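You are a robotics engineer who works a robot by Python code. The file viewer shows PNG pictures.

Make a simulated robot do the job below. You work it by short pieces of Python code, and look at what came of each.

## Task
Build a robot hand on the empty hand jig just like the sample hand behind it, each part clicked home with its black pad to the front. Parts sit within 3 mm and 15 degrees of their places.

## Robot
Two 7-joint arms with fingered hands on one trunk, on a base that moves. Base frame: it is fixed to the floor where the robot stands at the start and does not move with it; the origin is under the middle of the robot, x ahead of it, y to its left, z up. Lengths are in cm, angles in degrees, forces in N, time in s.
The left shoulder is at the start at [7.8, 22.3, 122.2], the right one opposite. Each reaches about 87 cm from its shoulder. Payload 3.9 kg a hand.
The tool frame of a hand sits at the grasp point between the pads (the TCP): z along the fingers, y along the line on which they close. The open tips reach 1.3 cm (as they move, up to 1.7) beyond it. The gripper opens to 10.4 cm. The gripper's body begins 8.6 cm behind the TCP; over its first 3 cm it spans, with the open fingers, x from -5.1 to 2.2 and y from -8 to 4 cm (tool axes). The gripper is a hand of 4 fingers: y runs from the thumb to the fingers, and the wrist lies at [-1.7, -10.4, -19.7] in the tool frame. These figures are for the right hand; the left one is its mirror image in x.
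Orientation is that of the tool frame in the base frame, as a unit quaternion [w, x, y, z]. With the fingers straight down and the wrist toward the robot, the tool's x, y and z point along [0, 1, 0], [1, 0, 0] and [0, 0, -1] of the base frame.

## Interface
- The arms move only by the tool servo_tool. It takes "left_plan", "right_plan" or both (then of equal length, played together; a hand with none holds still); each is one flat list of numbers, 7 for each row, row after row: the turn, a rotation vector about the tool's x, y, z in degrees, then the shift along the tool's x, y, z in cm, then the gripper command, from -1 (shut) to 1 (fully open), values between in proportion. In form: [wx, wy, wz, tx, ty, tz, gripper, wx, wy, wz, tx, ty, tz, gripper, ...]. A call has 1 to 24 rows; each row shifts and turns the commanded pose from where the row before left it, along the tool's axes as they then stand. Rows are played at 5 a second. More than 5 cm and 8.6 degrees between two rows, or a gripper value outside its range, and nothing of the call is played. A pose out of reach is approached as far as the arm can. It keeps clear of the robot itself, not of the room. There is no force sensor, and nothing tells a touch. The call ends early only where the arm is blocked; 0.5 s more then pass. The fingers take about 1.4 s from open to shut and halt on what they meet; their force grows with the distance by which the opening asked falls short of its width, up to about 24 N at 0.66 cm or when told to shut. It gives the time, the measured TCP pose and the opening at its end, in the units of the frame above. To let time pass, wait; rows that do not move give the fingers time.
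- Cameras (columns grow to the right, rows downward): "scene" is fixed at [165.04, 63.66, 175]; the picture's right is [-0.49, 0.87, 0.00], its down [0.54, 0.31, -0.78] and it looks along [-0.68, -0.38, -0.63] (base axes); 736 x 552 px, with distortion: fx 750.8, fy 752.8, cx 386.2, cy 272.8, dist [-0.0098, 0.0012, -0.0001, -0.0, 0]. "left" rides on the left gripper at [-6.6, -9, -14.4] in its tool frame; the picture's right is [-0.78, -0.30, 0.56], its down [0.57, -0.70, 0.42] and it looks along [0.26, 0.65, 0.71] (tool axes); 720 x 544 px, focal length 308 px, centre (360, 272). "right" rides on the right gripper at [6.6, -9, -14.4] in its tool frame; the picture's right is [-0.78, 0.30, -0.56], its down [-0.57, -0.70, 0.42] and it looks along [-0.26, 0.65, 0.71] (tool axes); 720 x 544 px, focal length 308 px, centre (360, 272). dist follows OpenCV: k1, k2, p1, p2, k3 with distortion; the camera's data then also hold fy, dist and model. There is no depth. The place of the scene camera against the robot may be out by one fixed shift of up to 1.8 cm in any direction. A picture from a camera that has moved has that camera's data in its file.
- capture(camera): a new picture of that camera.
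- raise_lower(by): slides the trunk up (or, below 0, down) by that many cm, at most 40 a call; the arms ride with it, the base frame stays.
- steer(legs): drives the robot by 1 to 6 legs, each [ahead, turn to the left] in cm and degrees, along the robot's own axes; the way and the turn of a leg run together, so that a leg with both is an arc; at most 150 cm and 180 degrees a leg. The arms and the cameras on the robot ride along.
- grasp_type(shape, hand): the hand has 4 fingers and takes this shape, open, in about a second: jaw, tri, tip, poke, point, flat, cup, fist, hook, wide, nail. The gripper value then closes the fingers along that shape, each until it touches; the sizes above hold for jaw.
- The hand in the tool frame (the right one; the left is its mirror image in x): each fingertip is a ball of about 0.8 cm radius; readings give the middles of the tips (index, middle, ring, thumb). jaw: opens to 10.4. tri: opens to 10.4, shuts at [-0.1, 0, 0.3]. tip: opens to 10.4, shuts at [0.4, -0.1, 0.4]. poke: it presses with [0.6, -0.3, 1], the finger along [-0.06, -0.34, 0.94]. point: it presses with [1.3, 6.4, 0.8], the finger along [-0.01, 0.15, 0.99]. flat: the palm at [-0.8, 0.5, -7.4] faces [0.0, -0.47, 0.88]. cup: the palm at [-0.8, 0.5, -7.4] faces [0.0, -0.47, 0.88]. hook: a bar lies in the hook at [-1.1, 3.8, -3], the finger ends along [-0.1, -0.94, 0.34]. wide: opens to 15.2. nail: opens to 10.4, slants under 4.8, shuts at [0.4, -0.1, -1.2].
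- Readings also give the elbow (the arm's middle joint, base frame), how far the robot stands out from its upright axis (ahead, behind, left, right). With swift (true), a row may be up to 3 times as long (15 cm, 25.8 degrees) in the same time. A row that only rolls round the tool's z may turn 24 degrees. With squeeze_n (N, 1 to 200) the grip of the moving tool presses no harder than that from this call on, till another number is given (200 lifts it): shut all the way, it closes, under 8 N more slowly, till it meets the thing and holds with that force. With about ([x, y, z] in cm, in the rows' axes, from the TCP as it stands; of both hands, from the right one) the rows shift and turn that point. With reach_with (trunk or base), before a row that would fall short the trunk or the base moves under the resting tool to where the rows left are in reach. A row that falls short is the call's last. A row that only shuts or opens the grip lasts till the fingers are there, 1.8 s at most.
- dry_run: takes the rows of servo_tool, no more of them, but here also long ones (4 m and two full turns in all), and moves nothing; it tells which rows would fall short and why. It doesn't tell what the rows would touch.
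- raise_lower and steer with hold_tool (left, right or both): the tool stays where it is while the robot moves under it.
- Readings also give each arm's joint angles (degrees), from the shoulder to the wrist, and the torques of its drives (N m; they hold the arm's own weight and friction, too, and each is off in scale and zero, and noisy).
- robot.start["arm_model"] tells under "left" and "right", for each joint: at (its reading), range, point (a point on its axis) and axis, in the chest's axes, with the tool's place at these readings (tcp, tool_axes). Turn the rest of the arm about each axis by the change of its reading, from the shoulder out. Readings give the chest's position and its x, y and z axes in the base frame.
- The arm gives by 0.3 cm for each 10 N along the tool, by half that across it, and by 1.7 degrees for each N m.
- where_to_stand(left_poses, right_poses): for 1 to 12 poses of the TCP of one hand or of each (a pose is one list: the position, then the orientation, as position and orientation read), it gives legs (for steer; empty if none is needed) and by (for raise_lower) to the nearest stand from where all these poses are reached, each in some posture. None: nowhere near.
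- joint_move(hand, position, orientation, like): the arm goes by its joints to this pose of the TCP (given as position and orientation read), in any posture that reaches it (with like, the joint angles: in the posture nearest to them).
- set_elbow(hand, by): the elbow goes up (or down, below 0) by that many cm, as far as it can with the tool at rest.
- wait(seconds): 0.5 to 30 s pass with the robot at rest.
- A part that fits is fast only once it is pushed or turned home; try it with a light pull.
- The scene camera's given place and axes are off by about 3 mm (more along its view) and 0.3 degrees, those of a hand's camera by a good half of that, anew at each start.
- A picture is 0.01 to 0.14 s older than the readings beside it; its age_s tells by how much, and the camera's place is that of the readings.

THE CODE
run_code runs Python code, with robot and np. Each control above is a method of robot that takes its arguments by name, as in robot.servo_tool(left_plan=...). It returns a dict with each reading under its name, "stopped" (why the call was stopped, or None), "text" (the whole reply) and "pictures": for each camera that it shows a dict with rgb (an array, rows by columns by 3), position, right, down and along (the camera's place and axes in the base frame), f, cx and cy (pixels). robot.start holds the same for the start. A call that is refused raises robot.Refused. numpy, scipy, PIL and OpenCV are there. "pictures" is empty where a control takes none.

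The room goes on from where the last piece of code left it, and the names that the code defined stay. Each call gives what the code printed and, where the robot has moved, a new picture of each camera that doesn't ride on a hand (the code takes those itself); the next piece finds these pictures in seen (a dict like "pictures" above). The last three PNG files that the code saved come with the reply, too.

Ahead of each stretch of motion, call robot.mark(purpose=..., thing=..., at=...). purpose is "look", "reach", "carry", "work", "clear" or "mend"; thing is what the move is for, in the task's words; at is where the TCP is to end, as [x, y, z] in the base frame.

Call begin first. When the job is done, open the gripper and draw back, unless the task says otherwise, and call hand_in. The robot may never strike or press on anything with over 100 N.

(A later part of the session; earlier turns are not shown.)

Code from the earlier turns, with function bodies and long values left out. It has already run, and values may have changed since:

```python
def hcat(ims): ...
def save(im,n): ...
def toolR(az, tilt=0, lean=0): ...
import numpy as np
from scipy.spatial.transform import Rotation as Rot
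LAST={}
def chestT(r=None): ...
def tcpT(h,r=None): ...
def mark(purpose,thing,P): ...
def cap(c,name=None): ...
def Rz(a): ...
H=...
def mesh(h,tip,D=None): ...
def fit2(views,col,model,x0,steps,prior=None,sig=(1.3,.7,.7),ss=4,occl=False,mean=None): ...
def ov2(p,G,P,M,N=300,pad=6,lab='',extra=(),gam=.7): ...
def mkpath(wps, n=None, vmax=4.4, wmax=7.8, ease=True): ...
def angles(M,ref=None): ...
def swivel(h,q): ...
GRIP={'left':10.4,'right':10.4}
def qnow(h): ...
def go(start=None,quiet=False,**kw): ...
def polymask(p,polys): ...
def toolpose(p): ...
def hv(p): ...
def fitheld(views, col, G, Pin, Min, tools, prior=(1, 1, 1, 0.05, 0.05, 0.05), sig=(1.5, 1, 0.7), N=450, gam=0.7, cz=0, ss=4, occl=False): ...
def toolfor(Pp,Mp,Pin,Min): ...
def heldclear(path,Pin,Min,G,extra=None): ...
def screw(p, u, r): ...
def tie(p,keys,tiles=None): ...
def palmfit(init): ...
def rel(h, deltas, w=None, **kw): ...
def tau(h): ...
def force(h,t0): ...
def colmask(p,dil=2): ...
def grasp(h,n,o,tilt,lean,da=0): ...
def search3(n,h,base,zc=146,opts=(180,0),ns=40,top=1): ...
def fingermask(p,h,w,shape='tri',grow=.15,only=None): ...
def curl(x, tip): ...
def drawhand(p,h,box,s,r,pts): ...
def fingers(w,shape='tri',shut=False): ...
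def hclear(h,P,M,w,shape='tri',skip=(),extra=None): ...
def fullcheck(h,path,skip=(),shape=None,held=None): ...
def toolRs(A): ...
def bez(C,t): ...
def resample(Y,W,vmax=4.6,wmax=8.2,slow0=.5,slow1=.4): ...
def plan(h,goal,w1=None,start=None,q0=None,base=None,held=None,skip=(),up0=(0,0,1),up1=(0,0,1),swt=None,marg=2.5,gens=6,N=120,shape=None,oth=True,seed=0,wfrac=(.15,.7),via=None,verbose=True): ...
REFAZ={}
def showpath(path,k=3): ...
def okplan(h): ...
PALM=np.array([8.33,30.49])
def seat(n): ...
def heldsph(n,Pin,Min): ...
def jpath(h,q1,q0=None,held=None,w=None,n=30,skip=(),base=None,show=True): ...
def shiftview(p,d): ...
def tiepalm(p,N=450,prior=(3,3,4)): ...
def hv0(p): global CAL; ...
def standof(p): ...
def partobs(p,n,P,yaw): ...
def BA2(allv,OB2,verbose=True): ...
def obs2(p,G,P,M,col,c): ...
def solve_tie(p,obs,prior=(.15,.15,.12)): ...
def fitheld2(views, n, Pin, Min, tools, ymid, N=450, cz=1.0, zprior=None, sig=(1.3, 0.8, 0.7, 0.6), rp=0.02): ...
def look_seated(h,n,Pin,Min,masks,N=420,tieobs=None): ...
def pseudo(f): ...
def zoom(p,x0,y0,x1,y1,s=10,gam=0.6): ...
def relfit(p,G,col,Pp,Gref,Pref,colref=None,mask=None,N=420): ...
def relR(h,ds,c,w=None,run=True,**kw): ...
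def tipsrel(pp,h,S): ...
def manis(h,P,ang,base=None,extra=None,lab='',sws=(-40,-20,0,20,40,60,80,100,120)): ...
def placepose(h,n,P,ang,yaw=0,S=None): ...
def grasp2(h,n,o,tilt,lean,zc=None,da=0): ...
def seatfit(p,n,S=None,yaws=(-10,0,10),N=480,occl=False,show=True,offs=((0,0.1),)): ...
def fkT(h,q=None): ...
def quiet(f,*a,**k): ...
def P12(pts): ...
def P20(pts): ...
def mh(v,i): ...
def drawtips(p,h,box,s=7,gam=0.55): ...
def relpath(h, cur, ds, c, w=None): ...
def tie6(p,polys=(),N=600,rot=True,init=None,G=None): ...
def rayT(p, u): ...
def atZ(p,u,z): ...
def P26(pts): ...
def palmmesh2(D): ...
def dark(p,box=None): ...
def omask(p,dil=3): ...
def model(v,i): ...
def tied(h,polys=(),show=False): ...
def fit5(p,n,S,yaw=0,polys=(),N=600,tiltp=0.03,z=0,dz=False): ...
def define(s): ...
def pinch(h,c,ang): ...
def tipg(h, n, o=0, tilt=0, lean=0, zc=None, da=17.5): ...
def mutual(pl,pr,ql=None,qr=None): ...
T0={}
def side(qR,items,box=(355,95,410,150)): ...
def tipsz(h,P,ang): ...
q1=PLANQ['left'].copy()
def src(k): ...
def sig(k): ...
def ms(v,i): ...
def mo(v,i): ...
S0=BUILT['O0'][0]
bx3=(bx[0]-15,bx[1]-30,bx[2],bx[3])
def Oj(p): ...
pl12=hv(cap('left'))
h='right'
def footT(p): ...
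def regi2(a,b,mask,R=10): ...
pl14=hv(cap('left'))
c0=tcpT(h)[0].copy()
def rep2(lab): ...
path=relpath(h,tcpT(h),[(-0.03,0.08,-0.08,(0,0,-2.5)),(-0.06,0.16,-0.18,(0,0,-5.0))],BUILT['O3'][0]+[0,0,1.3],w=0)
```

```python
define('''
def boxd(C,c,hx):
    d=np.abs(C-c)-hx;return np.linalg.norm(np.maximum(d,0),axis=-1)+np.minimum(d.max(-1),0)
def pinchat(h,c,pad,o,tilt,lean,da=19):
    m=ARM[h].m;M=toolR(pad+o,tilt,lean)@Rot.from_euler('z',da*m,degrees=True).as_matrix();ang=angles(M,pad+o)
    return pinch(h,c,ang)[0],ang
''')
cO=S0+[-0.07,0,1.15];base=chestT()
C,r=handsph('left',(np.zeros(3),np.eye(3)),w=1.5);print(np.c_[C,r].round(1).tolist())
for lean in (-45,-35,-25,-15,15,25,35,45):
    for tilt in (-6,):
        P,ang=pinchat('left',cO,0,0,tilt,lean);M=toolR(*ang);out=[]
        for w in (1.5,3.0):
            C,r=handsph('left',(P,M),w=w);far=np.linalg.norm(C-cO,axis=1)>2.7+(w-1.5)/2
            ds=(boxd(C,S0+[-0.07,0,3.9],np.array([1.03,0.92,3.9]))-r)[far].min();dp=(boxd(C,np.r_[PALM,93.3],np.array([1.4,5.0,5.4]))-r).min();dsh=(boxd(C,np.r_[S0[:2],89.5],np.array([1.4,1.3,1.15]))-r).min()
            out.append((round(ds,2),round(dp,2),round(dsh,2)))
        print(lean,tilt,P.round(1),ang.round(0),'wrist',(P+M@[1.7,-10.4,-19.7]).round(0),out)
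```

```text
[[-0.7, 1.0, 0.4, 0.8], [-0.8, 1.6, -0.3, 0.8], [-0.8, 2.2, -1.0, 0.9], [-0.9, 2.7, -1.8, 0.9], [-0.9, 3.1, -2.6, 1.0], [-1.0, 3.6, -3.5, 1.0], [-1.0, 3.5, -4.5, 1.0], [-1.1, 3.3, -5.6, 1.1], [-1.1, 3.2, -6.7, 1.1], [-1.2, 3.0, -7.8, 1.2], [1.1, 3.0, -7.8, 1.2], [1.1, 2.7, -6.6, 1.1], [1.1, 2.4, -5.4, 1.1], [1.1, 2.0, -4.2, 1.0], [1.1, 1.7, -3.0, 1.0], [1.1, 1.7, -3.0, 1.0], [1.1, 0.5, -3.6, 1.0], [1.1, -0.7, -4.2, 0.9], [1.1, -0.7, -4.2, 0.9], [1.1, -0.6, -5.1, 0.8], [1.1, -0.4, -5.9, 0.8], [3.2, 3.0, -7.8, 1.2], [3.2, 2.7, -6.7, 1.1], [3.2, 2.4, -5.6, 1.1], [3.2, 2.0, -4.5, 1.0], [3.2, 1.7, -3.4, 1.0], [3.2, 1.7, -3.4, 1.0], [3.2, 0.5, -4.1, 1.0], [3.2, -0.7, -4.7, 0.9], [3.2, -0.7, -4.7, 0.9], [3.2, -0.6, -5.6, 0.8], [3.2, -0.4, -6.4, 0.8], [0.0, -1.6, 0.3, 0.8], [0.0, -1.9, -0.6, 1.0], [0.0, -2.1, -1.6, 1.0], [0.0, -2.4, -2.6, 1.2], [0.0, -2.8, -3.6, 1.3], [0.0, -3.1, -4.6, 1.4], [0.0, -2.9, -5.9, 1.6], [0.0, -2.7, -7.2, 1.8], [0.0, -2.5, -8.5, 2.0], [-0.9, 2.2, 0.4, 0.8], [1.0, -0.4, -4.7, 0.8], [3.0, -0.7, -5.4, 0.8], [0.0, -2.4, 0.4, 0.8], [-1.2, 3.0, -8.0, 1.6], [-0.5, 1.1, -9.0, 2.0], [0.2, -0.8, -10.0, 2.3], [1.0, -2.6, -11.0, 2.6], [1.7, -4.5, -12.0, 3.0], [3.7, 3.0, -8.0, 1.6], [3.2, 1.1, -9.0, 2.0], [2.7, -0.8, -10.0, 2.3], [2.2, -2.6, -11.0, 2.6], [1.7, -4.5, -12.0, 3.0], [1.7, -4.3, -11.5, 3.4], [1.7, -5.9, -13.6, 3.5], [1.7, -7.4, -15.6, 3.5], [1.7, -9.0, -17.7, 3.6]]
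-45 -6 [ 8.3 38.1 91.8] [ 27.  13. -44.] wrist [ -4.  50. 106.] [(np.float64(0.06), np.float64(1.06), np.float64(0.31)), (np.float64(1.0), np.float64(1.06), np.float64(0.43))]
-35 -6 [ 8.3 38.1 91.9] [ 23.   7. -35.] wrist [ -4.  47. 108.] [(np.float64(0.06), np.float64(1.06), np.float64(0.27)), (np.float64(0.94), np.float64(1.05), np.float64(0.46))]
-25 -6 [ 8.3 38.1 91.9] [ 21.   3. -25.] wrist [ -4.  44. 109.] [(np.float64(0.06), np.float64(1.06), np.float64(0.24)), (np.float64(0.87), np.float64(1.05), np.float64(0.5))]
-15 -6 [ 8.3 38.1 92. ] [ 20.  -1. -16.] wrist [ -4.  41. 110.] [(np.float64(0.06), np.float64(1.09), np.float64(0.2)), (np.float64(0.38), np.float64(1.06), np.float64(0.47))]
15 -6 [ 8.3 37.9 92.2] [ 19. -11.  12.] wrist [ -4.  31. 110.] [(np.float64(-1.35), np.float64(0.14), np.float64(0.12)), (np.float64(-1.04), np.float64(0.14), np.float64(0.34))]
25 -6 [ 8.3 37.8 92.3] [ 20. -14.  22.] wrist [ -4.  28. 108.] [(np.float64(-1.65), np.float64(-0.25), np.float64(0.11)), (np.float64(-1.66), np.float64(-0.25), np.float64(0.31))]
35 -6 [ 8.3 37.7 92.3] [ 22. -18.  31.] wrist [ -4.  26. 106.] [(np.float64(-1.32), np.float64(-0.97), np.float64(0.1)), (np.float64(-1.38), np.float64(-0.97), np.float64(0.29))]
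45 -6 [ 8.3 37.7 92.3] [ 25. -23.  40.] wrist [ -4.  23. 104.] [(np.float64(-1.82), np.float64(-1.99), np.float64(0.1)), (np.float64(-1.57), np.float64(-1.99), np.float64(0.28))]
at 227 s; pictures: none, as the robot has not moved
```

```python
mark('clear',label('O3'),tcpT(h)[0]+[0,0,0.2])
rel(h,[(0,0,0.45),(0,0,0.8),(0,0,0.8,3.4)]);pl15=hv(cap('left'));print(force(h,T0[h]).round(1),Oj(pl15));lag(h)
base=chestT()
oG=tsearch('G0','right',base,opts=(0,180),top=4)
gK=pinchat('left',S0+[-0.07,0,1.2],0,0,-6,-20);print(gK)
manis('left',*gK)
```

```text
[-0.5  0.2  0.1] [(0.06, 0.12), (0.09, 0.07), (0.11, 0.01)]
 off aim right [ 0.02 -0.06 -0.67];G0 r o180- t0 l-8 az75 sw54 arm 5.2ta hand 0.5lo cf34 [  30.   32.  -20.   36.   89.  -63. -110.]
G0 r o0- t6 l0 az-105 sw57 arm 4.2sa hand 0.4lo cf35 [ 32.  28. -55.  50.  29. -80. 136.]
G0 r o0+ t6 l0 az-105 sw104 arm 4.1sa hand 0.4lo cf32 [  47.   34.  -74.   34. -126.   70.  -55.]
G0 r o180+ t0 l-15 az74 sw109 arm 4.5tu hand 0.5lo cf31 [  39.   45. -102.   33.   11.   48.   27.]
(array([ 8.25, 38.1 , 92.03]), array([ 20.27,   1.13, -20.82]))
- l [ 20.27   1.13 -20.82]  -40:-1.4se/26 -20:4.3se/38 0:7.3tu/45 20:7.3tu/41 40:7.3tu/26 60:7.3tu/11 80:7.3tu/1 100:7.3tu/4
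       -40 [-38.   3. -49.  96. -63. -40.  95.]
       -20 [-25.  15. -60.  97. -55. -52. 106.]
       0 [-10.  24. -73.  99. -46. -63. 118.]
       20 [  6.  30. -88. 101. -36. -72. 131.]
       40 [  25.   30. -106.  103.  -24.  -80.  146.]
       60 [  42.   26. -121.  105.  -13.  -84.  161.]
       80 [  52.   21. -129.  106.   -5.  -85.  171.]
       100 [  71.    6. -143.  108.   11.  -82. -168.]
+ l [ 20.27   1.13 -20.82]  -40:2.4se/21 -20:7.3tu/20 0:7.3tu/17 20:7.3tu/10 40:7.3tu/1 100:7.3tu/1 120:7.3tu/12
       -40 [ -40.    4.  -37.  112.  143.   40. -116.]
       -20 [-24.  18. -48. 113. 144.  54. -96.]
       0 [-14.  24. -56. 113. 147.  62. -86.]
       20 [  3.  30. -69. 112. 154.  71. -71.]
       40 [ 23.  31. -86. 111. 163.  79. -55.]
       100 [  69.    7. -124.  103. -163.   82.   -8.]
       120 [  80.   -4. -131.  100. -152.   78.    4.]
at 229 s; pictures: scene
```

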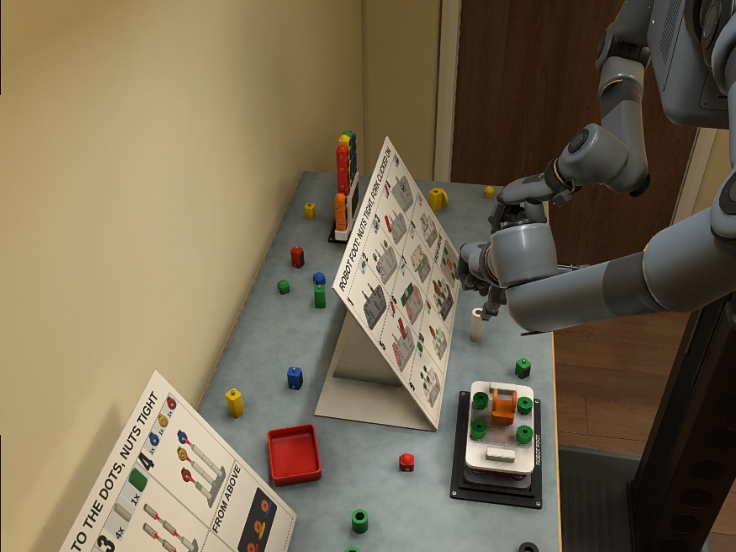

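```python
q=tieall(h,N=450);P,M=q['tool'];Pg=BUILT['O3'][0]+[-0.07,0,1.3]-M@np.array([0.35,-0.14,0.33]);d=Pg-P;print(d.round(2))
mark('work',label('O3'),Pg);t0=tau(h)
rel(h,[(d[0],d[1],d[2],2.8),(d[0],d[1],d[2],0)],squeeze_n=7);F1=force(h,t0);t1=tipsT(h)[[0,3]];pA=hv(cap('left'))
rel(h,[(0,0,0.25),(0,0,0.45)]);F2=force(h,t0);t2=tipsT(h)[[0,3]];pBb=hv(cap('left'))
print('shut',F1.round(1),'w',LAST[h+'_gripper_width'],'pull',F2.round(1),'tips rose',(t2-t1)[:,2].round(2));print(Oj(pA),Oj(pBb))
save(hcat([zoom(p,*bx3,s=5) for p in (pl15,pA,pBb)]),'a.png')
```

```text
tie [-0.01  0.07 -0.16] [-0.  -0.1  0. ] sd [0.07 0.13 0.21] {'jfl': [0.0, -0.1], 'O3': [-0.2, 0.3]} tool [ 8.03 37.25 97.38]
[ 0.19 -0.    0.09]
shut [ 0.3 -0.  -0.7] w 1.83 pull [ 0.3 -0.  -0.3] tips rose [0.47 0.29]
[(0.11, 0.07), (0.22, 0.08), (0.27, 0.11)] [(0.61, 0.03), (0.66, 0.07), (0.72, 0.1)]
at 231 s; pictures: scene, a.png
```

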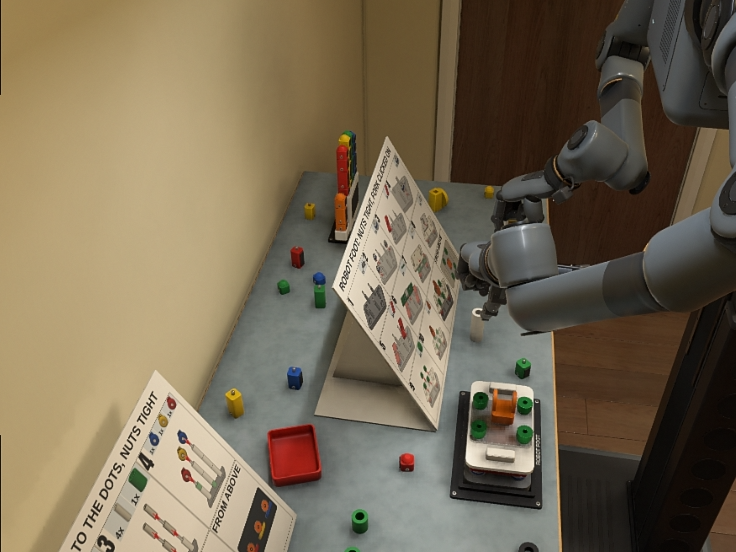

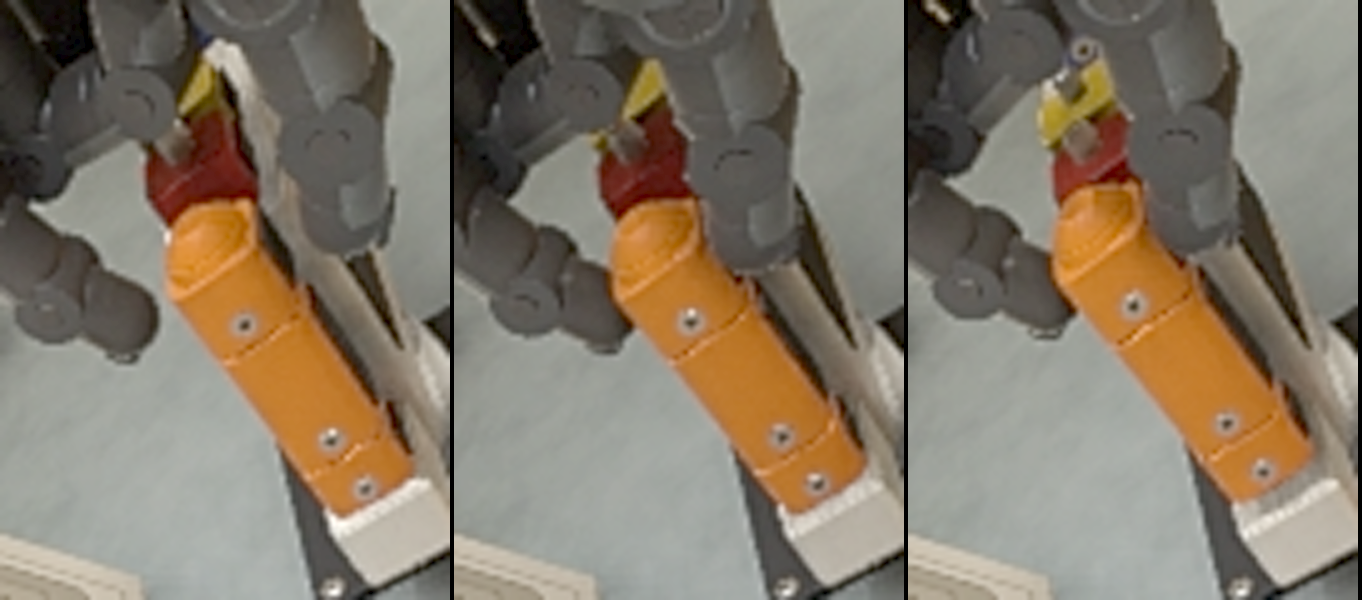

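```python
mark('clear',label('O3'),tcpT(h)[0]+[0,0,-0.45])
rel(h,[(0,0,-0.45),(0,0,-0.45,3.4)],squeeze_n=200);print(Oj(hv(cap('left'))))
gG=near360(tipg('right','G0',0,6,0),-105)
pr_=plan('right',(gG[0]+[0,0,3.2],gG[1]),w1=3.2,swt=57,oth=False,skip=('G0',),gens=8);showpath(pr_,2)
pre=(gK[0]+[0,4.0,2.0],gK[1])
pl=plan('left',pre,w1=3.4,swt=20,oth=False,gens=8,up1=(0,1,0.5));showpath(pl,2)
ql=simcheck('left',qnow('left'),pl,base,(*tcpT('left'),3));qr=simcheck('right',qnow('right'),pr_,base,(*tcpT('right'),3.4),skip=('G0',))
for q in ql[::2]: print(q.round(0),round(float(swivel('left',q))))
print(mutual(pl,pr_).round(0))
```

```text
[(0.12, 0.18), (0.25, 0.14), (0.26, 0.07)]
plan right 13 rows cost 19.7 {'err': 0.01, 'arm': 4.3, 'hand': 0.04, 'handmin': 0.66, 'comfort': 13.0, 'sw': 51.0, 'len': 48.0} [ 28.  29. -45.  59.  22. -88. 133.]
(8,37,100|-28,1,2) > (11,30,102|-37,4,3) > (15,23,101|-51,7,5) > (20,17,99|-67,9,4) > (25,12,97|-82,9,3) > (31,6,93|-96,6,-1) > (32,4,90|-105,6,-2)
plan left 14 rows cost 21.6 {'err': 0.01, 'arm': 3.5, 'hand': 1.21, 'handmin': 2.21, 'comfort': 19.0, 'sw': 22.0, 'len': 20.0} [  4.  38. -86. 109. -37. -71. 129.]
(12,59,102|-61,-7,3) > (11,56,101|-47,-7,-0) > (11,54,99|-32,-6,-4) > (11,51,98|-17,-4,-8) > (10,48,97|-2,-2,-12) > (9,44,95|12,0,-18) > (8,42,94|20,1,-21)
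 left 14 rows err 0.01 comfort 19.0 end [  3.  38. -86. 109. -37. -71. 129.] sw 21.0 arm {'built': 3.5} hand {'built': 2.26} held 
 right 13 rows err 0.0 comfort 13.0 end [ 28.  29. -45.  59.  22. -88. 133.] sw 51.0 arm {'sample': 4.3, 'built': 4.4} hand {'built': 0.23} held 
[  6.  86. -63. 118. -54.   8.  89.] 105
[ 20.  85. -84. 122. -51. -10.  98.] 108
[ 21.  79. -91. 125. -41. -27.  98.] 99
[ 18.  71. -91. 125. -35. -42. 102.] 82
[ 14.  61. -89. 123. -31. -55. 108.] 62
[  9.  50. -87. 118. -32. -64. 117.] 42
[  4.  41. -86. 111. -36. -69. 127.] 25
arms apart: min 10.8 at row 0 end 24.5
[11. 13. 15. 17. 20. 22. 22. 22. 23. 24. 27. 27. 25. 24.]
at 233 s; pictures: scene
```

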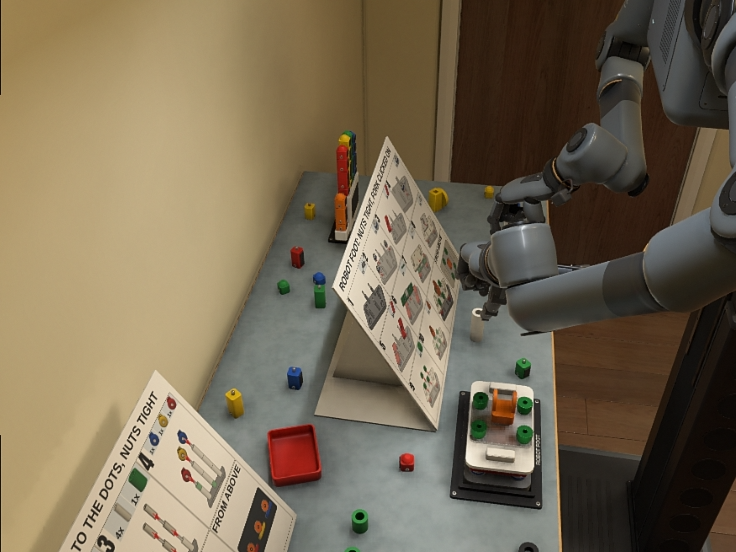

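```python
define('''
def rowclr(h,path,start=None,skip=(),key='built',sub=2):
    pts=[start or (*tcpT(h),GRIP[h])]+list(path);out=[]
    for a_,b_ in zip(pts[:-1],pts[1:]):
        dR=Rot.from_matrix(a_[1].T@b_[1]).as_rotvec();m=99
        for f in np.arange(1,sub+1)/sub:
            D=hclear(h,a_[0]+(b_[0]-a_[0])*f,a_[1]@Rot.from_rotvec(dR*f).as_matrix(),max(1.5,a_[2]+(b_[2]-a_[2])*f),'tip',skip=skip)
            m=min(m,D[key] if key else min(v for k,v in D.items() if k!='table'))
        out.append(round(float(m),1))
    return out
def leave(h,dz,goal,w1,azref=None,w0=None,dxy=(0,0),**kw):
    # straight up by dz, then on along a planned path, as one flowing path
    s=state(h,azref if azref is not None else REFAZ.get(h));w0=s[2] if w0 is None else w0;s1=(s[0]+[dxy[0],dxy[1],dz],s[1],w0)
    Rb,pb=chestT();q1=simpath(h,qnow(h),mkpath([s,s1],n=3),Rb,pb)[0][-1]
    p=plan(h,goal,w1=w1,start=s1,q0=q1,**kw)
    k=int(np.ceil(dz/2.2));M=toolR(*s[1]);pre=[(s[0]+(s1[0]-s[0])*f,M,s[2]+(w0-s[2])*f) for f in (np.arange(1,k+1)/k)**1.3]
    return pre+list(p)
''')
pr_=leave('right',3.6,(gG[0]+[0,0,3.2],gG[1]),3.2,azref=-17,swt=57,oth=False,skip=('G0',),gens=8);showpath(pr_,2)
print(rowclr('right',pr_,skip=('G0',),key=None))
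pl2_=[(*tcpT('left'),GRIP['left'])]*0+list(pl)
print(rowclr('left',pl,key=None));print(mutual(pl,pr_).round(0));dry2(left=pl,right=pr_)
```

```text
plan right 12 rows cost 18.5 {'err': 0.01, 'arm': 4.1, 'hand': 0.04, 'handmin': 1.88, 'comfort': 12.0, 'sw': 51.0, 'len': 44.0} [ 28.  30. -46.  59.  22. -88. 133.]
(8,37,101|-28,0,2) > (11,32,102|-36,4,5) > (15,24,101|-51,8,8) > (20,18,98|-67,10,7) > (25,11,96|-82,9,4) > (30,6,92|-96,7,-0) > (32,4,90|-105,6,-2)
[0.3, 1.5, 2.4, 2.0, 2.1, 3.3, 5.1, 8.3, 6.0, 4.5, 3.8, 3.8, 3.7, 2.7]
[9.1, 9.6, 9.8, 9.2, 8.3, 7.5, 6.7, 6.0, 5.5, 5.3, 5.3, 4.5, 3.1, 2.3]
arms apart: min 10.4 at row 0 end 24.6
[10. 11. 12. 13. 16. 18. 20. 20. 21. 22. 24. 26. 26. 25.]
dry: every row is in reach |  |
at 233 s; pictures: scene
```

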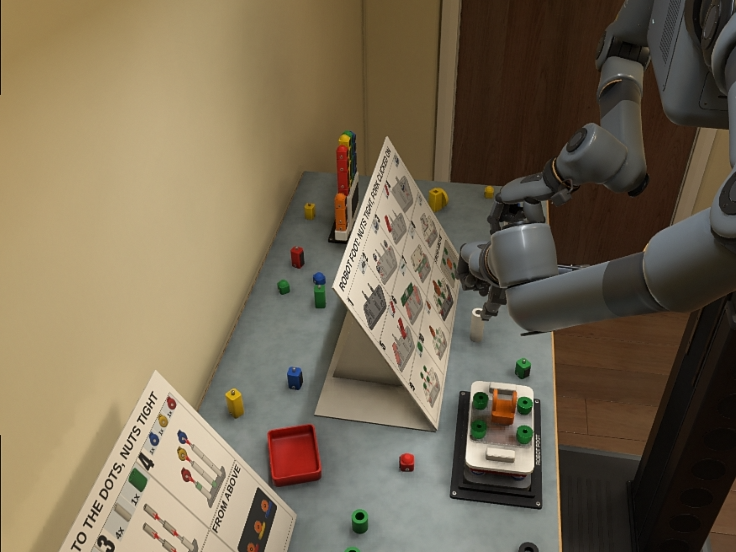

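```python
mark('mend',label('O0'),gK[0]);REFAZ['right']=-105;REFAZ['left']=20
r=go(left=pl,right=pr_)
q=tieall('left',N=600,skip='O');pG,vG,ts=see('right','G0')
save(hcat([q['tile']]+ts),'a.png');save(q['rgb'],'b.png')
```

```text
left P[ 8.3  42.15 93.91] ang[ 20.6   1.5 -20.9] w3.17 sw23 q[  4.  39. -86. 110. -36. -71. 130.] zc146.0 {'built': 3.5} err[ 0.05  0.06 -0.12] [-0.2  0.3  0.2]
right P[32.05  4.07 89.41] ang[-105.     5.7   -1.9] w3.54 sw51 q[ 28.  29. -46.  58.  22. -87. 133.] zc146.0 {'sample': 5.0} err[ 0.19 -0.27 -0.32] [ 0.  -0.1 -0.1]
tie [ 0.14  0.16 -0.15] [-0.5  0.3 -0.7] sd [0.09 0.04 0.07] {'jfl': [-0.4, -1.1], 'jfr': [0.6, 1.7], 'R0': [0.4, 0.6], 'Y0': [-0.0, 0.2], 'B0': [-0.1, -0.2], 'palm': [-0.4, -0.8]} tool [ 8.38 42.33 93.82]
G0 [ 32.29   4.3  -85.26   1.6 ] dev 0.0 14.7
at 237 s; pictures: scene, a.png, b.png
```

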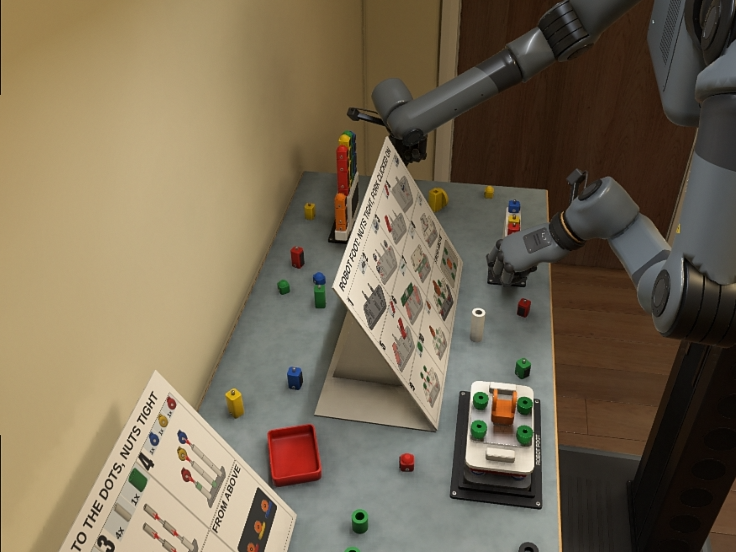

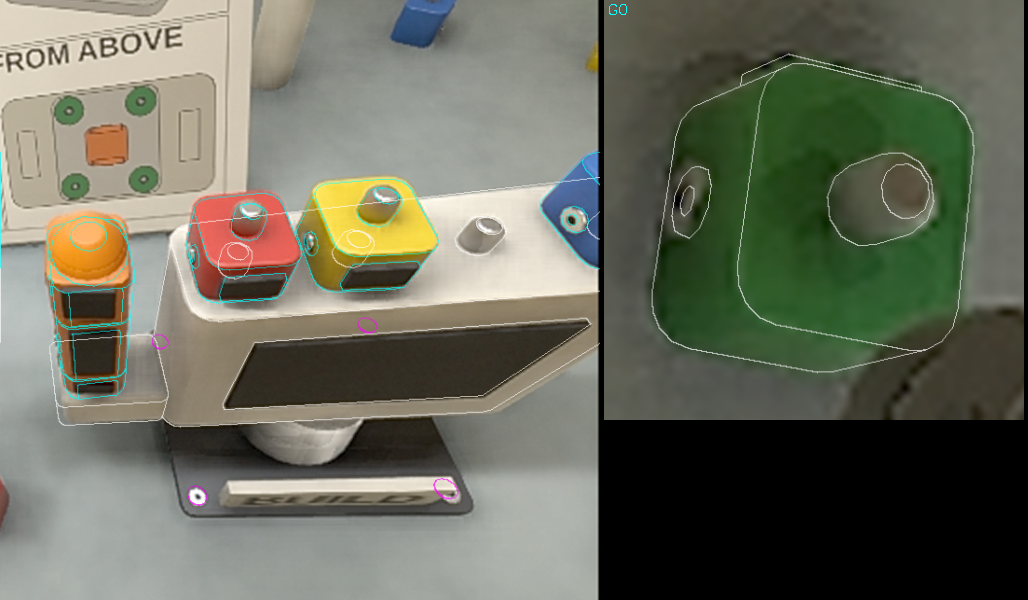

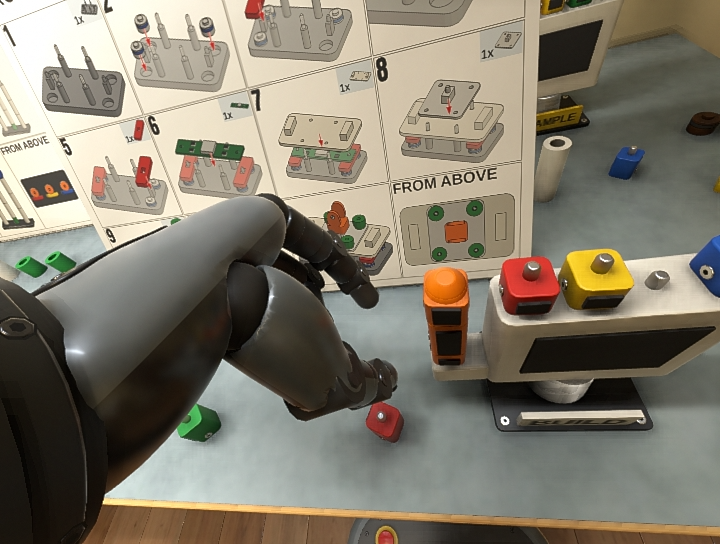

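```python
h='left'
define('''
def yawfit(k,q,N=500,name='a.png',z=0.08,skipz=False):
    # yaw of each part of finger k, and its common lean and height, in the tied picture q
    L=[(n,BUILT[n][0]) for n in sorted(BUILT) if n[0]==k];S=L[0][1];m_=len(L)
    def m(v,i): return (catmesh([(mesh(H[n],n[1]=='3'),s-S,Rz(180+v[5+j])) for j,(n,s) in enumerate(L)]),S+v[:3],Rot.from_rotvec([v[3],v[4],0],degrees=True).as_matrix())
    x0=np.r_[0,0,z,0,0,[BUILT[n][1] for n,_ in L]]
    v,cst=fit2(q if isinstance(q,list) else [q],k,m,x0,[0.04]*3+[.4,.4]+[1.]*m_,prior=(8,8,2,0.2,0.2)+(0.01,)*m_,sig=(2,1.3,0.8,0.7),ss=4,mean=x0)
    print('finger',k,'foot',v[:3].round(2),'lean',v[3:5].round(1),'yaws',v[5:].round(1),'cost',round(cst))
    if name: save(hcat([ov2(p,*m(v,0),N=N,pad=8,gam=0.65) for p in (q if isinstance(q,list) else [q])]),name)
    return v
''')
v=yawfit('O',handocc(h,q),name='b.png')
q=tieall('left',N=600);cur=q['tool']
gK=pinchat('left',S0+[-0.07,0,1.2],float(v[5]),0,-6,-20)
path=mkpath([(cur[0],angles(cur[1],20),3.2),(gK[0]+[0,1.3,1.0],gK[1],3.2),(gK[0],gK[1],3.0)],n=5,vmax=2.0)
print(rowclr(h,path,start=(*cur,3.2),skip=('O0','O1','O3'),key=None))
go(start={h:cur},left=path)
q=tieall('left',N=700);save(q['tile'],'a.png');print((q['tool'][0]-gK[0]).round(2),(tipsT(h,q['tool'])[[0,3]]-S0).round(2))
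```

```text
finger O foot [-0.08 -0.    0.47] lean [-0.5 -0.5] yaws [-3.3 -3.2 -6.6] cost 222
tie [ 0.1   0.14 -0.17] [-0.5  0.1 -0.5] sd [0.07 0.03 0.07] {'jfl': [-0.7, -0.9], 'jfr': [0.4, 1.6], 'O3': [0.9, 1.4], 'R0': [0.1, 0.1], 'Y0': [-0.2, -0.1], 'B0': [0.2, -0.1], 'palm': [-0.5, -0.8]} tool [ 8.34 42.32 93.8 ]
[1.9, 1.1, 0.5, 0.1, 0.1]
left P[ 8.26 37.91 92.18] ang[ 17.2   1.  -20.5] w2.98 sw20 q[  6.  31. -88. 102. -36. -70. 128.] zc146.0 {'built': 1.2} err[-0.02 -0.19  0.15] [ 0.3 -0.1  0.4]
tie [ 0.04  0.16 -0.02] [-0.1 -0.2  0.1] sd [0.03 0.02 0.04] {'jfl': [0.1, 0.0], 'jfr': [-0.1, -0.1], 'R0': [-0.2, 0.0], 'Y0': [-0.3, 0.0], 'B0': [0.1, 0.2], 'palm': [0.4, -0.2]} tool [ 8.31 38.08 92.11]
[ 0.03 -0.02  0.08] [[ 2.36  0.22  1.37]
 [-2.35 -0.26  1.16]]
at 238 s; pictures: scene, b.png, a.png
```

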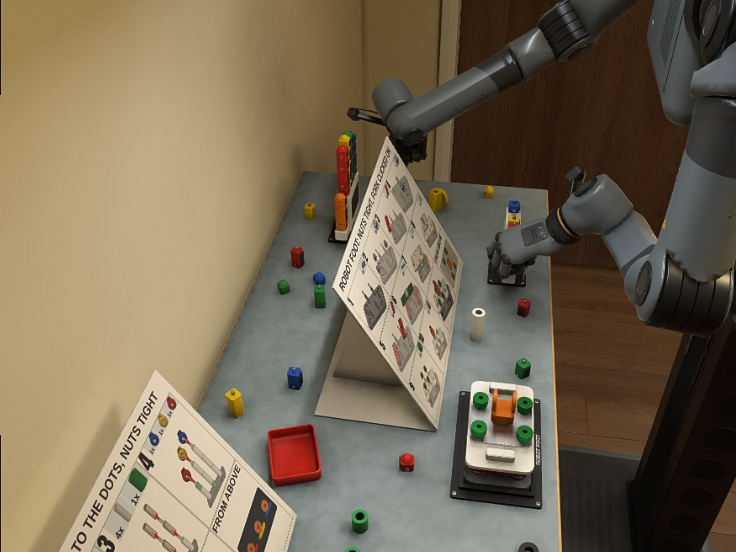

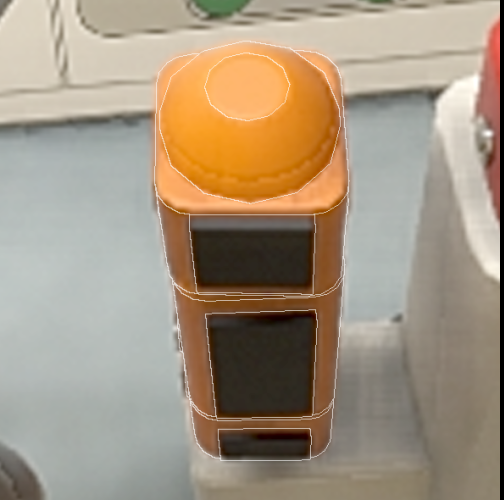

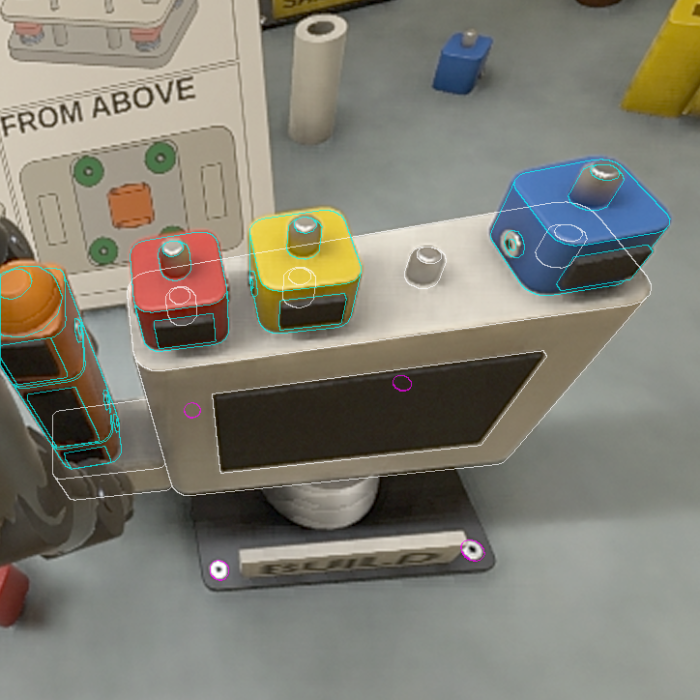

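```python
def Oview(N=500,name='b.png'):
    q=tieall('left',skip='O',show=False);m=thumbopen('left',bare(q));m=polymask(m,hm('left')) if 0 else m
    o=handocc('left',bare(q))['occ'];C,r=handsph('left',q['tool'],w=max(1.4,LAST['left_gripper_width']))
    m=scenemask(bare(q),'left',q['tool'],S0+[0,0,4.],w=max(1.4,LAST['left_gripper_width']),front=-0.5);m['occ']=np.maximum(thumbopen('left',bare(q))['occ'],polymask(bare(q),hm('left'))['occ'] if GRIP['left']<2 else 0)
    return q,yawfit('O',m,N=N,name=name)
q0,v0_=Oview(name='a.png')
mark('work',label('O0'),tcpT(h)[0]);T0[h]=tau(h)
rel(h,[(0,0,0,0)],squeeze_n=200);print(force(h,T0[h]).round(1),LAST['left_gripper_width'])
q1,v1_=Oview();print((tipsT(h,q1['tool'])[[0,3]]-S0).round(2))
```

```text
Traceback (most recent call last):
  File "code249", line 6, in <module>
    q0,v0_=Oview(name='a.png')
           ~~~~~^^^^^^^^^^^^^^
  File "code249", line 4, in Oview
    m=scenemask(bare(q),'left',q['tool'],S0+[0,0,4.],w=max(1.4,LAST['left_gripper_width']),front=-0.5);m['occ']=np.maximum(thumbopen('left',bare(q))['occ'],polymask(bare(q),hm('left'))['occ'] if GRIP['left']<2 else 0)
cv2.error: OpenCV(4.12.0) /io/opencv/modules/imgproc/src/drawing.cpp:1912: error: (-215:Assertion failed) radius >= 0 && thickness <= MAX_THICKNESS && 0 <= shift && shift <= XY_SHIFT in function 'circle'
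at 238 s; pictures: none, as the robot has not moved
```

```python
def Oview(N=500,name='b.png',z=0.1):
    q=tieall('left',skip='O',show=False);m=thumbopen('left',bare(q));m['occ']=np.maximum(m['occ'],polymask(bare(q),hm('left'))['occ'] if GRIP['left']<2 else 0)
    return q,yawfit('O',m,N=N,name=name,z=z)
q0,v0_=Oview(name='a.png')
mark('work',label('O0'),tcpT(h)[0]);T0[h]=tau(h)
rel(h,[(0,0,0,0)],squeeze_n=200);print(force(h,T0[h]).round(1),LAST['left_gripper_width'])
q1,v1_=Oview();print((tipsT(h,q1['tool'])[[0,3]]-S0).round(2))
```

```text
finger O foot [-0.03 -0.02  0.38] lean [ 0.4 -1.3] yaws [ 0.1 -1.5 -5.1] cost 294
[ 1.   2.3 -1.5] 1.31
finger O foot [ 0.03  0.01 -0.01] lean [-3.5  0.7] yaws [-7.5  0.9 -4.4] cost 511
[[ 1.41 -0.17  1.45]
 [-1.81  0.12  1.12]]
at 239 s; pictures: scene, a.png, b.png
```

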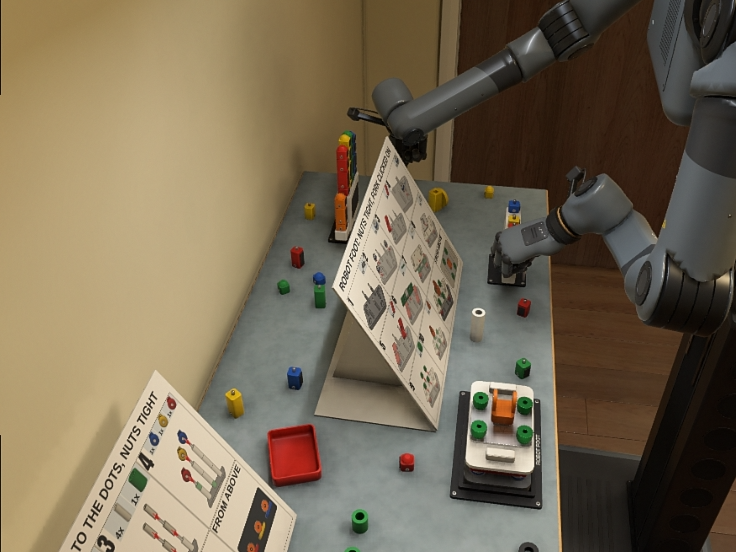

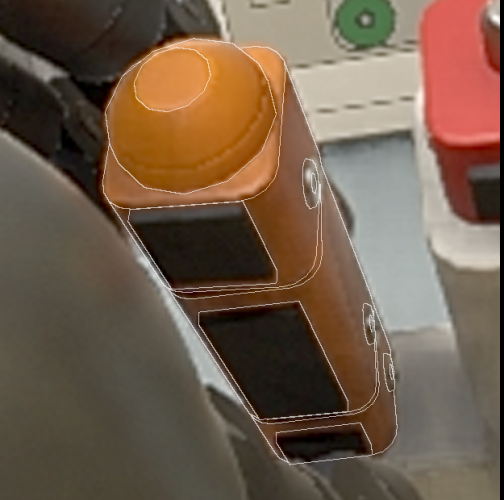

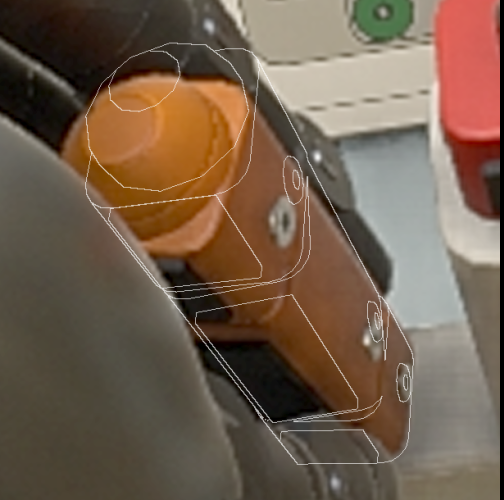

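```python
m=thumbopen('left',bare(q1));m['occ']=np.maximum(m['occ'],polymask(bare(q1),hm('left'))['occ'])
L=[(n,BUILT[n][0]) for n in ('O0','O1','O3')];GO=catmesh([(mesh(H[n],n[1]=='3'),s-S0,Rz(180+y)) for (n,s),y in zip(L,(0,-1,-4.5))])
def mO(v,i): return (GO,S0+v[:3],Rot.from_rotvec([v[3],v[4],0],degrees=True).as_matrix()@Rz(v[5]))
def fitO(m,starts):
    res=[]
    for x0 in starts:
        v,c=fit2([m],'O',mO,x0,[0.04]*3+[.4,.4,1.],prior=(6,6,1,0.02,0.02,0.003),sig=(4,2.5,1.3,0.8),ss=3,mean=np.array([0,0,0.2,0,0,0.]));res.append((c,v))
    res.sort(key=lambda r:r[0]);print([(round(c),v.round(2).tolist()) for c,v in res[:2]]);return res[0][1]
v=fitO(m,[[0,0,0.2,-4,-4,-15],[0,0,0.2,-5,-6,-25],[0,0,0.2,-3,-2,-20]])
save(hcat([ov2(m,*mO(v,0),N=600,pad=14,gam=0.65),zoom(q1,300,200,460,400,s=3)]),'a.png');print(LAST['left_fingertips'])
```

```text
[(129, [-0.04, -0.06, 0.39, -4.47, -4.81, -9.19]), (207, [0.07, 0.03, 0.35, -3.75, -5.42, -16.36])]
[[-0.86, 1.26, 0.35], [1.07, -0.26, -5.23], [3.02, -0.7, -5.89], [0.41, -1.73, 0.26]]
at 239 s; pictures: a.png
```

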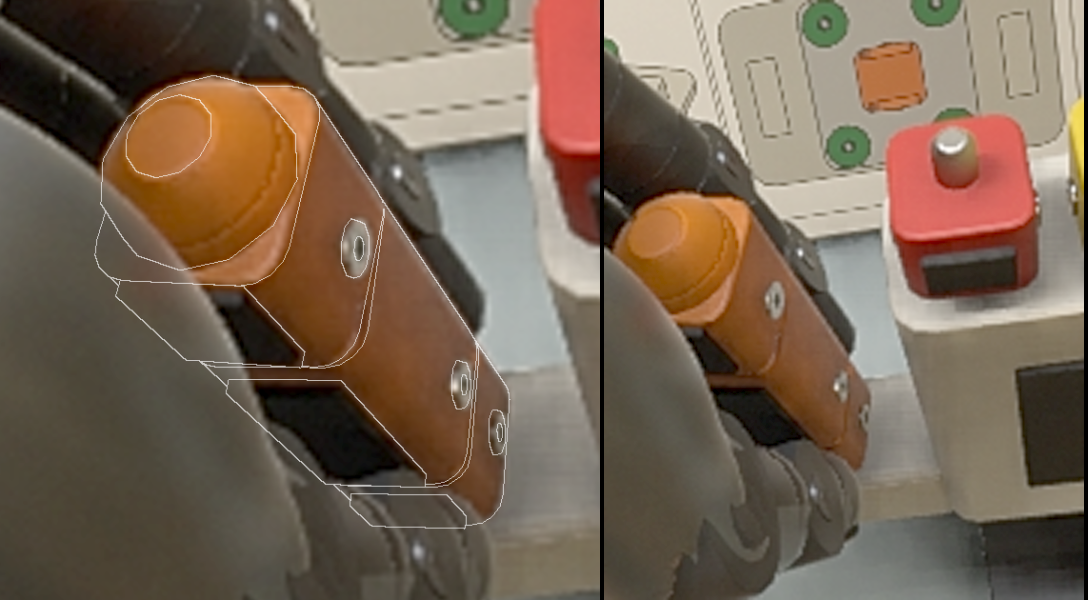

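```python
cur=q1['tool'];mark('work',label('O0'),cur[0])
dR=(Rot.from_matrix(mO(v,0)[2]).inv()).as_rotvec(degrees=True);print(dR)
path=relpath(h,cur,[(0.02,0.03,-0.05,tuple(dR*0.5)),(0.04,0.06,-0.15,tuple(dR))],S0+v[:3],w=0)
go(start={h:cur},quiet=True,left=path);print(force(h,T0[h]).round(1),LAST['left_fingertips'][0],LAST['left_fingertips'][3])
def Onow(starts=([0,0,0.2,0,0,0],[0,0,0.2,-2,-2,-6]),name='a.png'):
    q=tieall('left',skip='O');m=thumbopen('left',bare(q));m['occ']=np.maximum(m['occ'],polymask(bare(q),hm('left'))['occ'])
    v=fitO(m,starts);save(hcat([ov2(m,*mO(v,0),N=600,pad=14,gam=0.65),zoom(q,300,200,460,400,s=3)]),name);print((tipsT(h,q['tool'])[[0,3]]-S0).round(2));return q,v
q2,v2=Onow()
```

```text
[4.08 5.16 9.18]
[-0.4  3.  -1.1] [-0.86, 1.26, 0.35] [0.1, -1.75, 0.43]
tie [-0.04  0.18 -0.08] [-0.3 -0.   0.1] sd [0.03 0.02 0.04] {'jfl': [-0.5, 0.0], 'jfr': [0.6, -0.1], 'R0': [-0.1, 0.0], 'Y0': [-0.0, -0.1], 'B0': [-0.2, 0.2], 'palm': [0.3, -0.1]} tool [ 8.24 38.04 91.99]
[(219, [-0.02, -0.07, 0.39, 0.82, -0.13, 5.27]), (222, [0.01, -0.02, 0.25, 0.18, 0.29, 4.08])]
[[ 1.43  0.14  1.13]
 [-1.69 -0.39  1.03]]
at 241 s; pictures: scene, a.png
```

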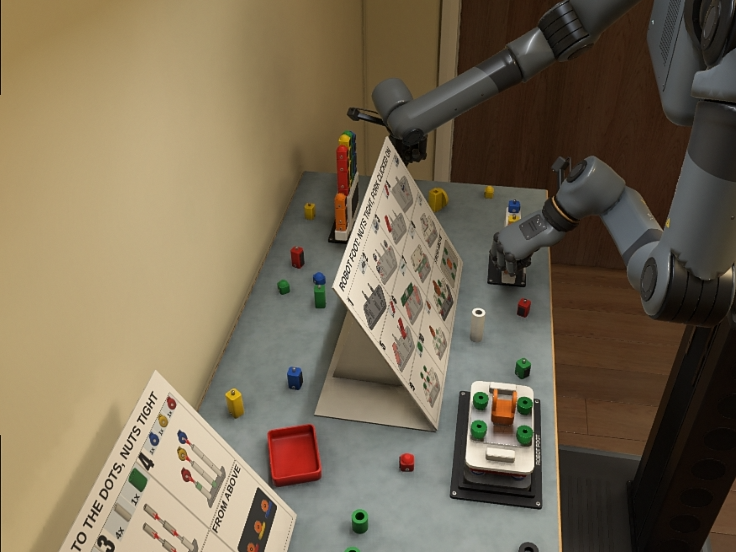

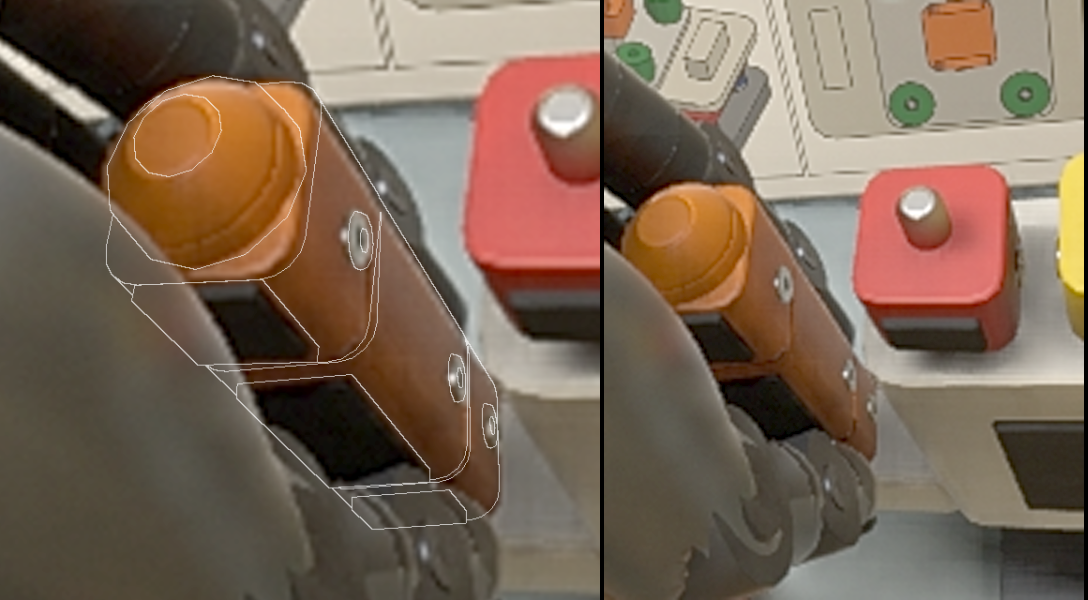

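```python
mark('work',label('O0'),tcpT(h)[0]-[0,0,0.2])
path=relpath(h,tcpT(h),[(0,-0.05,-0.3,(0,0,-1.5)),(0,-0.1,-0.6,(0,0,-2.5)),(0,-0.12,-0.85,(0,0,-2.5))],S0,w=0)
go(quiet=True,left=path);F=force(h,T0[h]);print(F.round(1),LAST['left_fingertips'][0],LAST['left_fingertips'][3]);lag(h)
q3,v3=Onow(starts=([0,0,0.2,0,0,2],[0,0,0.0,0,0,2]))
```

```text
[  1.8  -2.9 -14.9] [-0.86, 1.26, 0.35] [0.07, -1.82, 0.3]
 off aim left [0.   0.14 0.69];tie [-0.06  0.14 -0.06] [-0.  -0.1  0. ] sd [0.03 0.01 0.03] {'jfl': [0.0, -0.0], 'jfr': [0.0, -0.0], 'R0': [-0.2, 0.0], 'Y0': [-0.2, -0.1], 'B0': [-0.1, 0.2], 'palm': [0.6, -0.1]} tool [ 8.29 38.   91.81]
[(213, [-0.06, -0.07, 0.53, 2.3, -1.83, 5.76]), (229, [-0.03, -0.04, 0.6, 2.94, -2.64, 6.48])]
[[ 1.46  0.03  0.97]
 [-1.73 -0.39  0.97]]
at 241 s; pictures: scene, a.png
```

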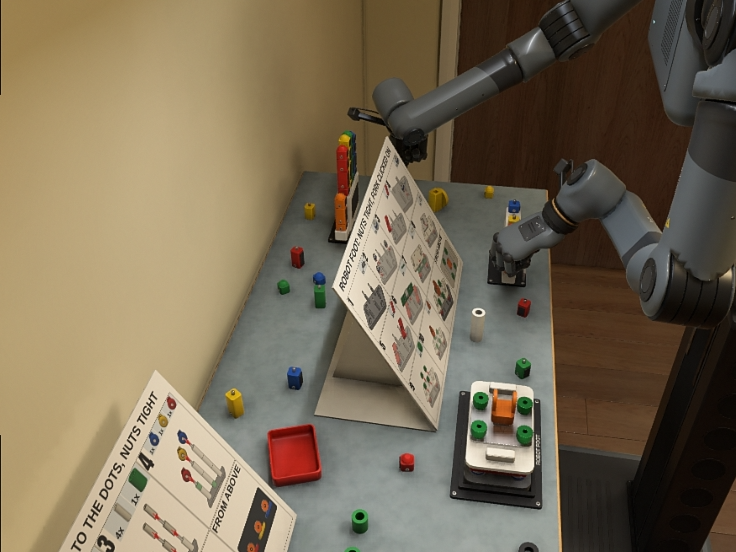

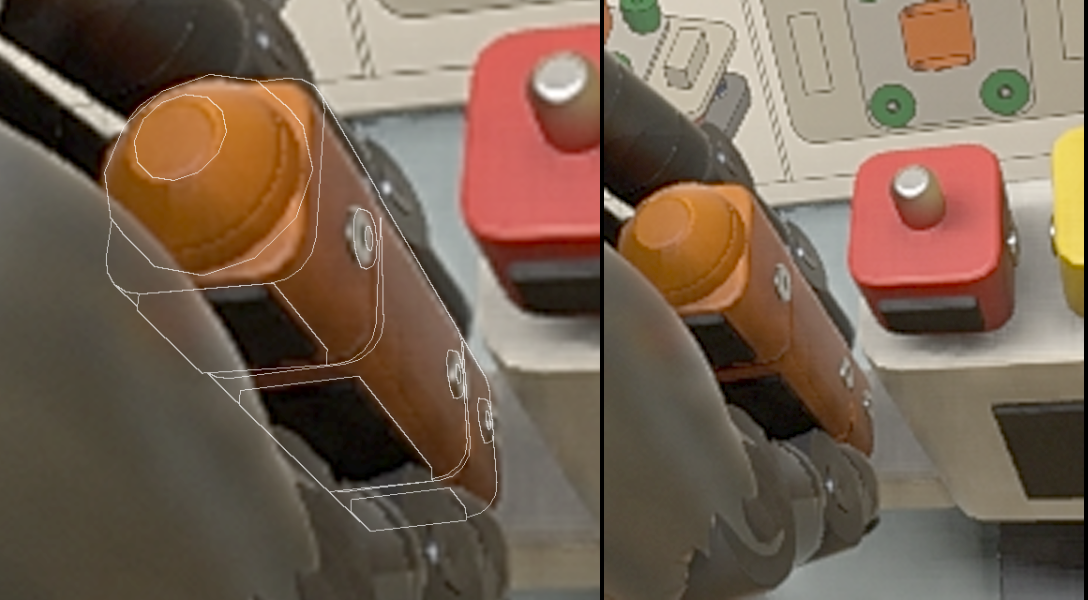

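```python
z0=tcpT(h)[0][2]
rel(h,[(0,0.05,-0.15)]);F=force(h,T0[h]);print(F.round(1),LAST['left_fingertips'][0],LAST['left_fingertips'][3],round(tcpT(h)[0][2]-z0,2))
qa=tieall('left',skip='O',show=False)
d=-F[2]/21+0.2
rel(h,[(0,0.03,d*0.55),(0,0.05,d)]);F=force(h,T0[h]);print('pulled',round(d,2),F.round(1),LAST['left_fingertips'][0],LAST['left_fingertips'][3],round(tcpT(h)[0][2]-z0,2))
qb=tieall('left',skip='O',show=False);print(qa['tool'][0].round(2),qb['tool'][0].round(2),q2['tool'][0].round(2))
save(hcat([zoom(p,320,250,440,400,s=4) for p in (q2,qa,qb)]),'a.png')
```

```text
[  1.1  -1.4 -15.9] [-0.86, 1.26, 0.35] [0.0, -1.75, 0.3] -0.03
pulled 0.96 [ 0.5  0.3 -0.4] [-0.73, 1.34, 0.41] [0.0, -1.75, 0.3] -0.02
[ 8.29 38.01 91.78] [ 8.28 38.03 91.96] [ 8.24 38.04 91.99]
at 243 s; pictures: scene, a.png
```

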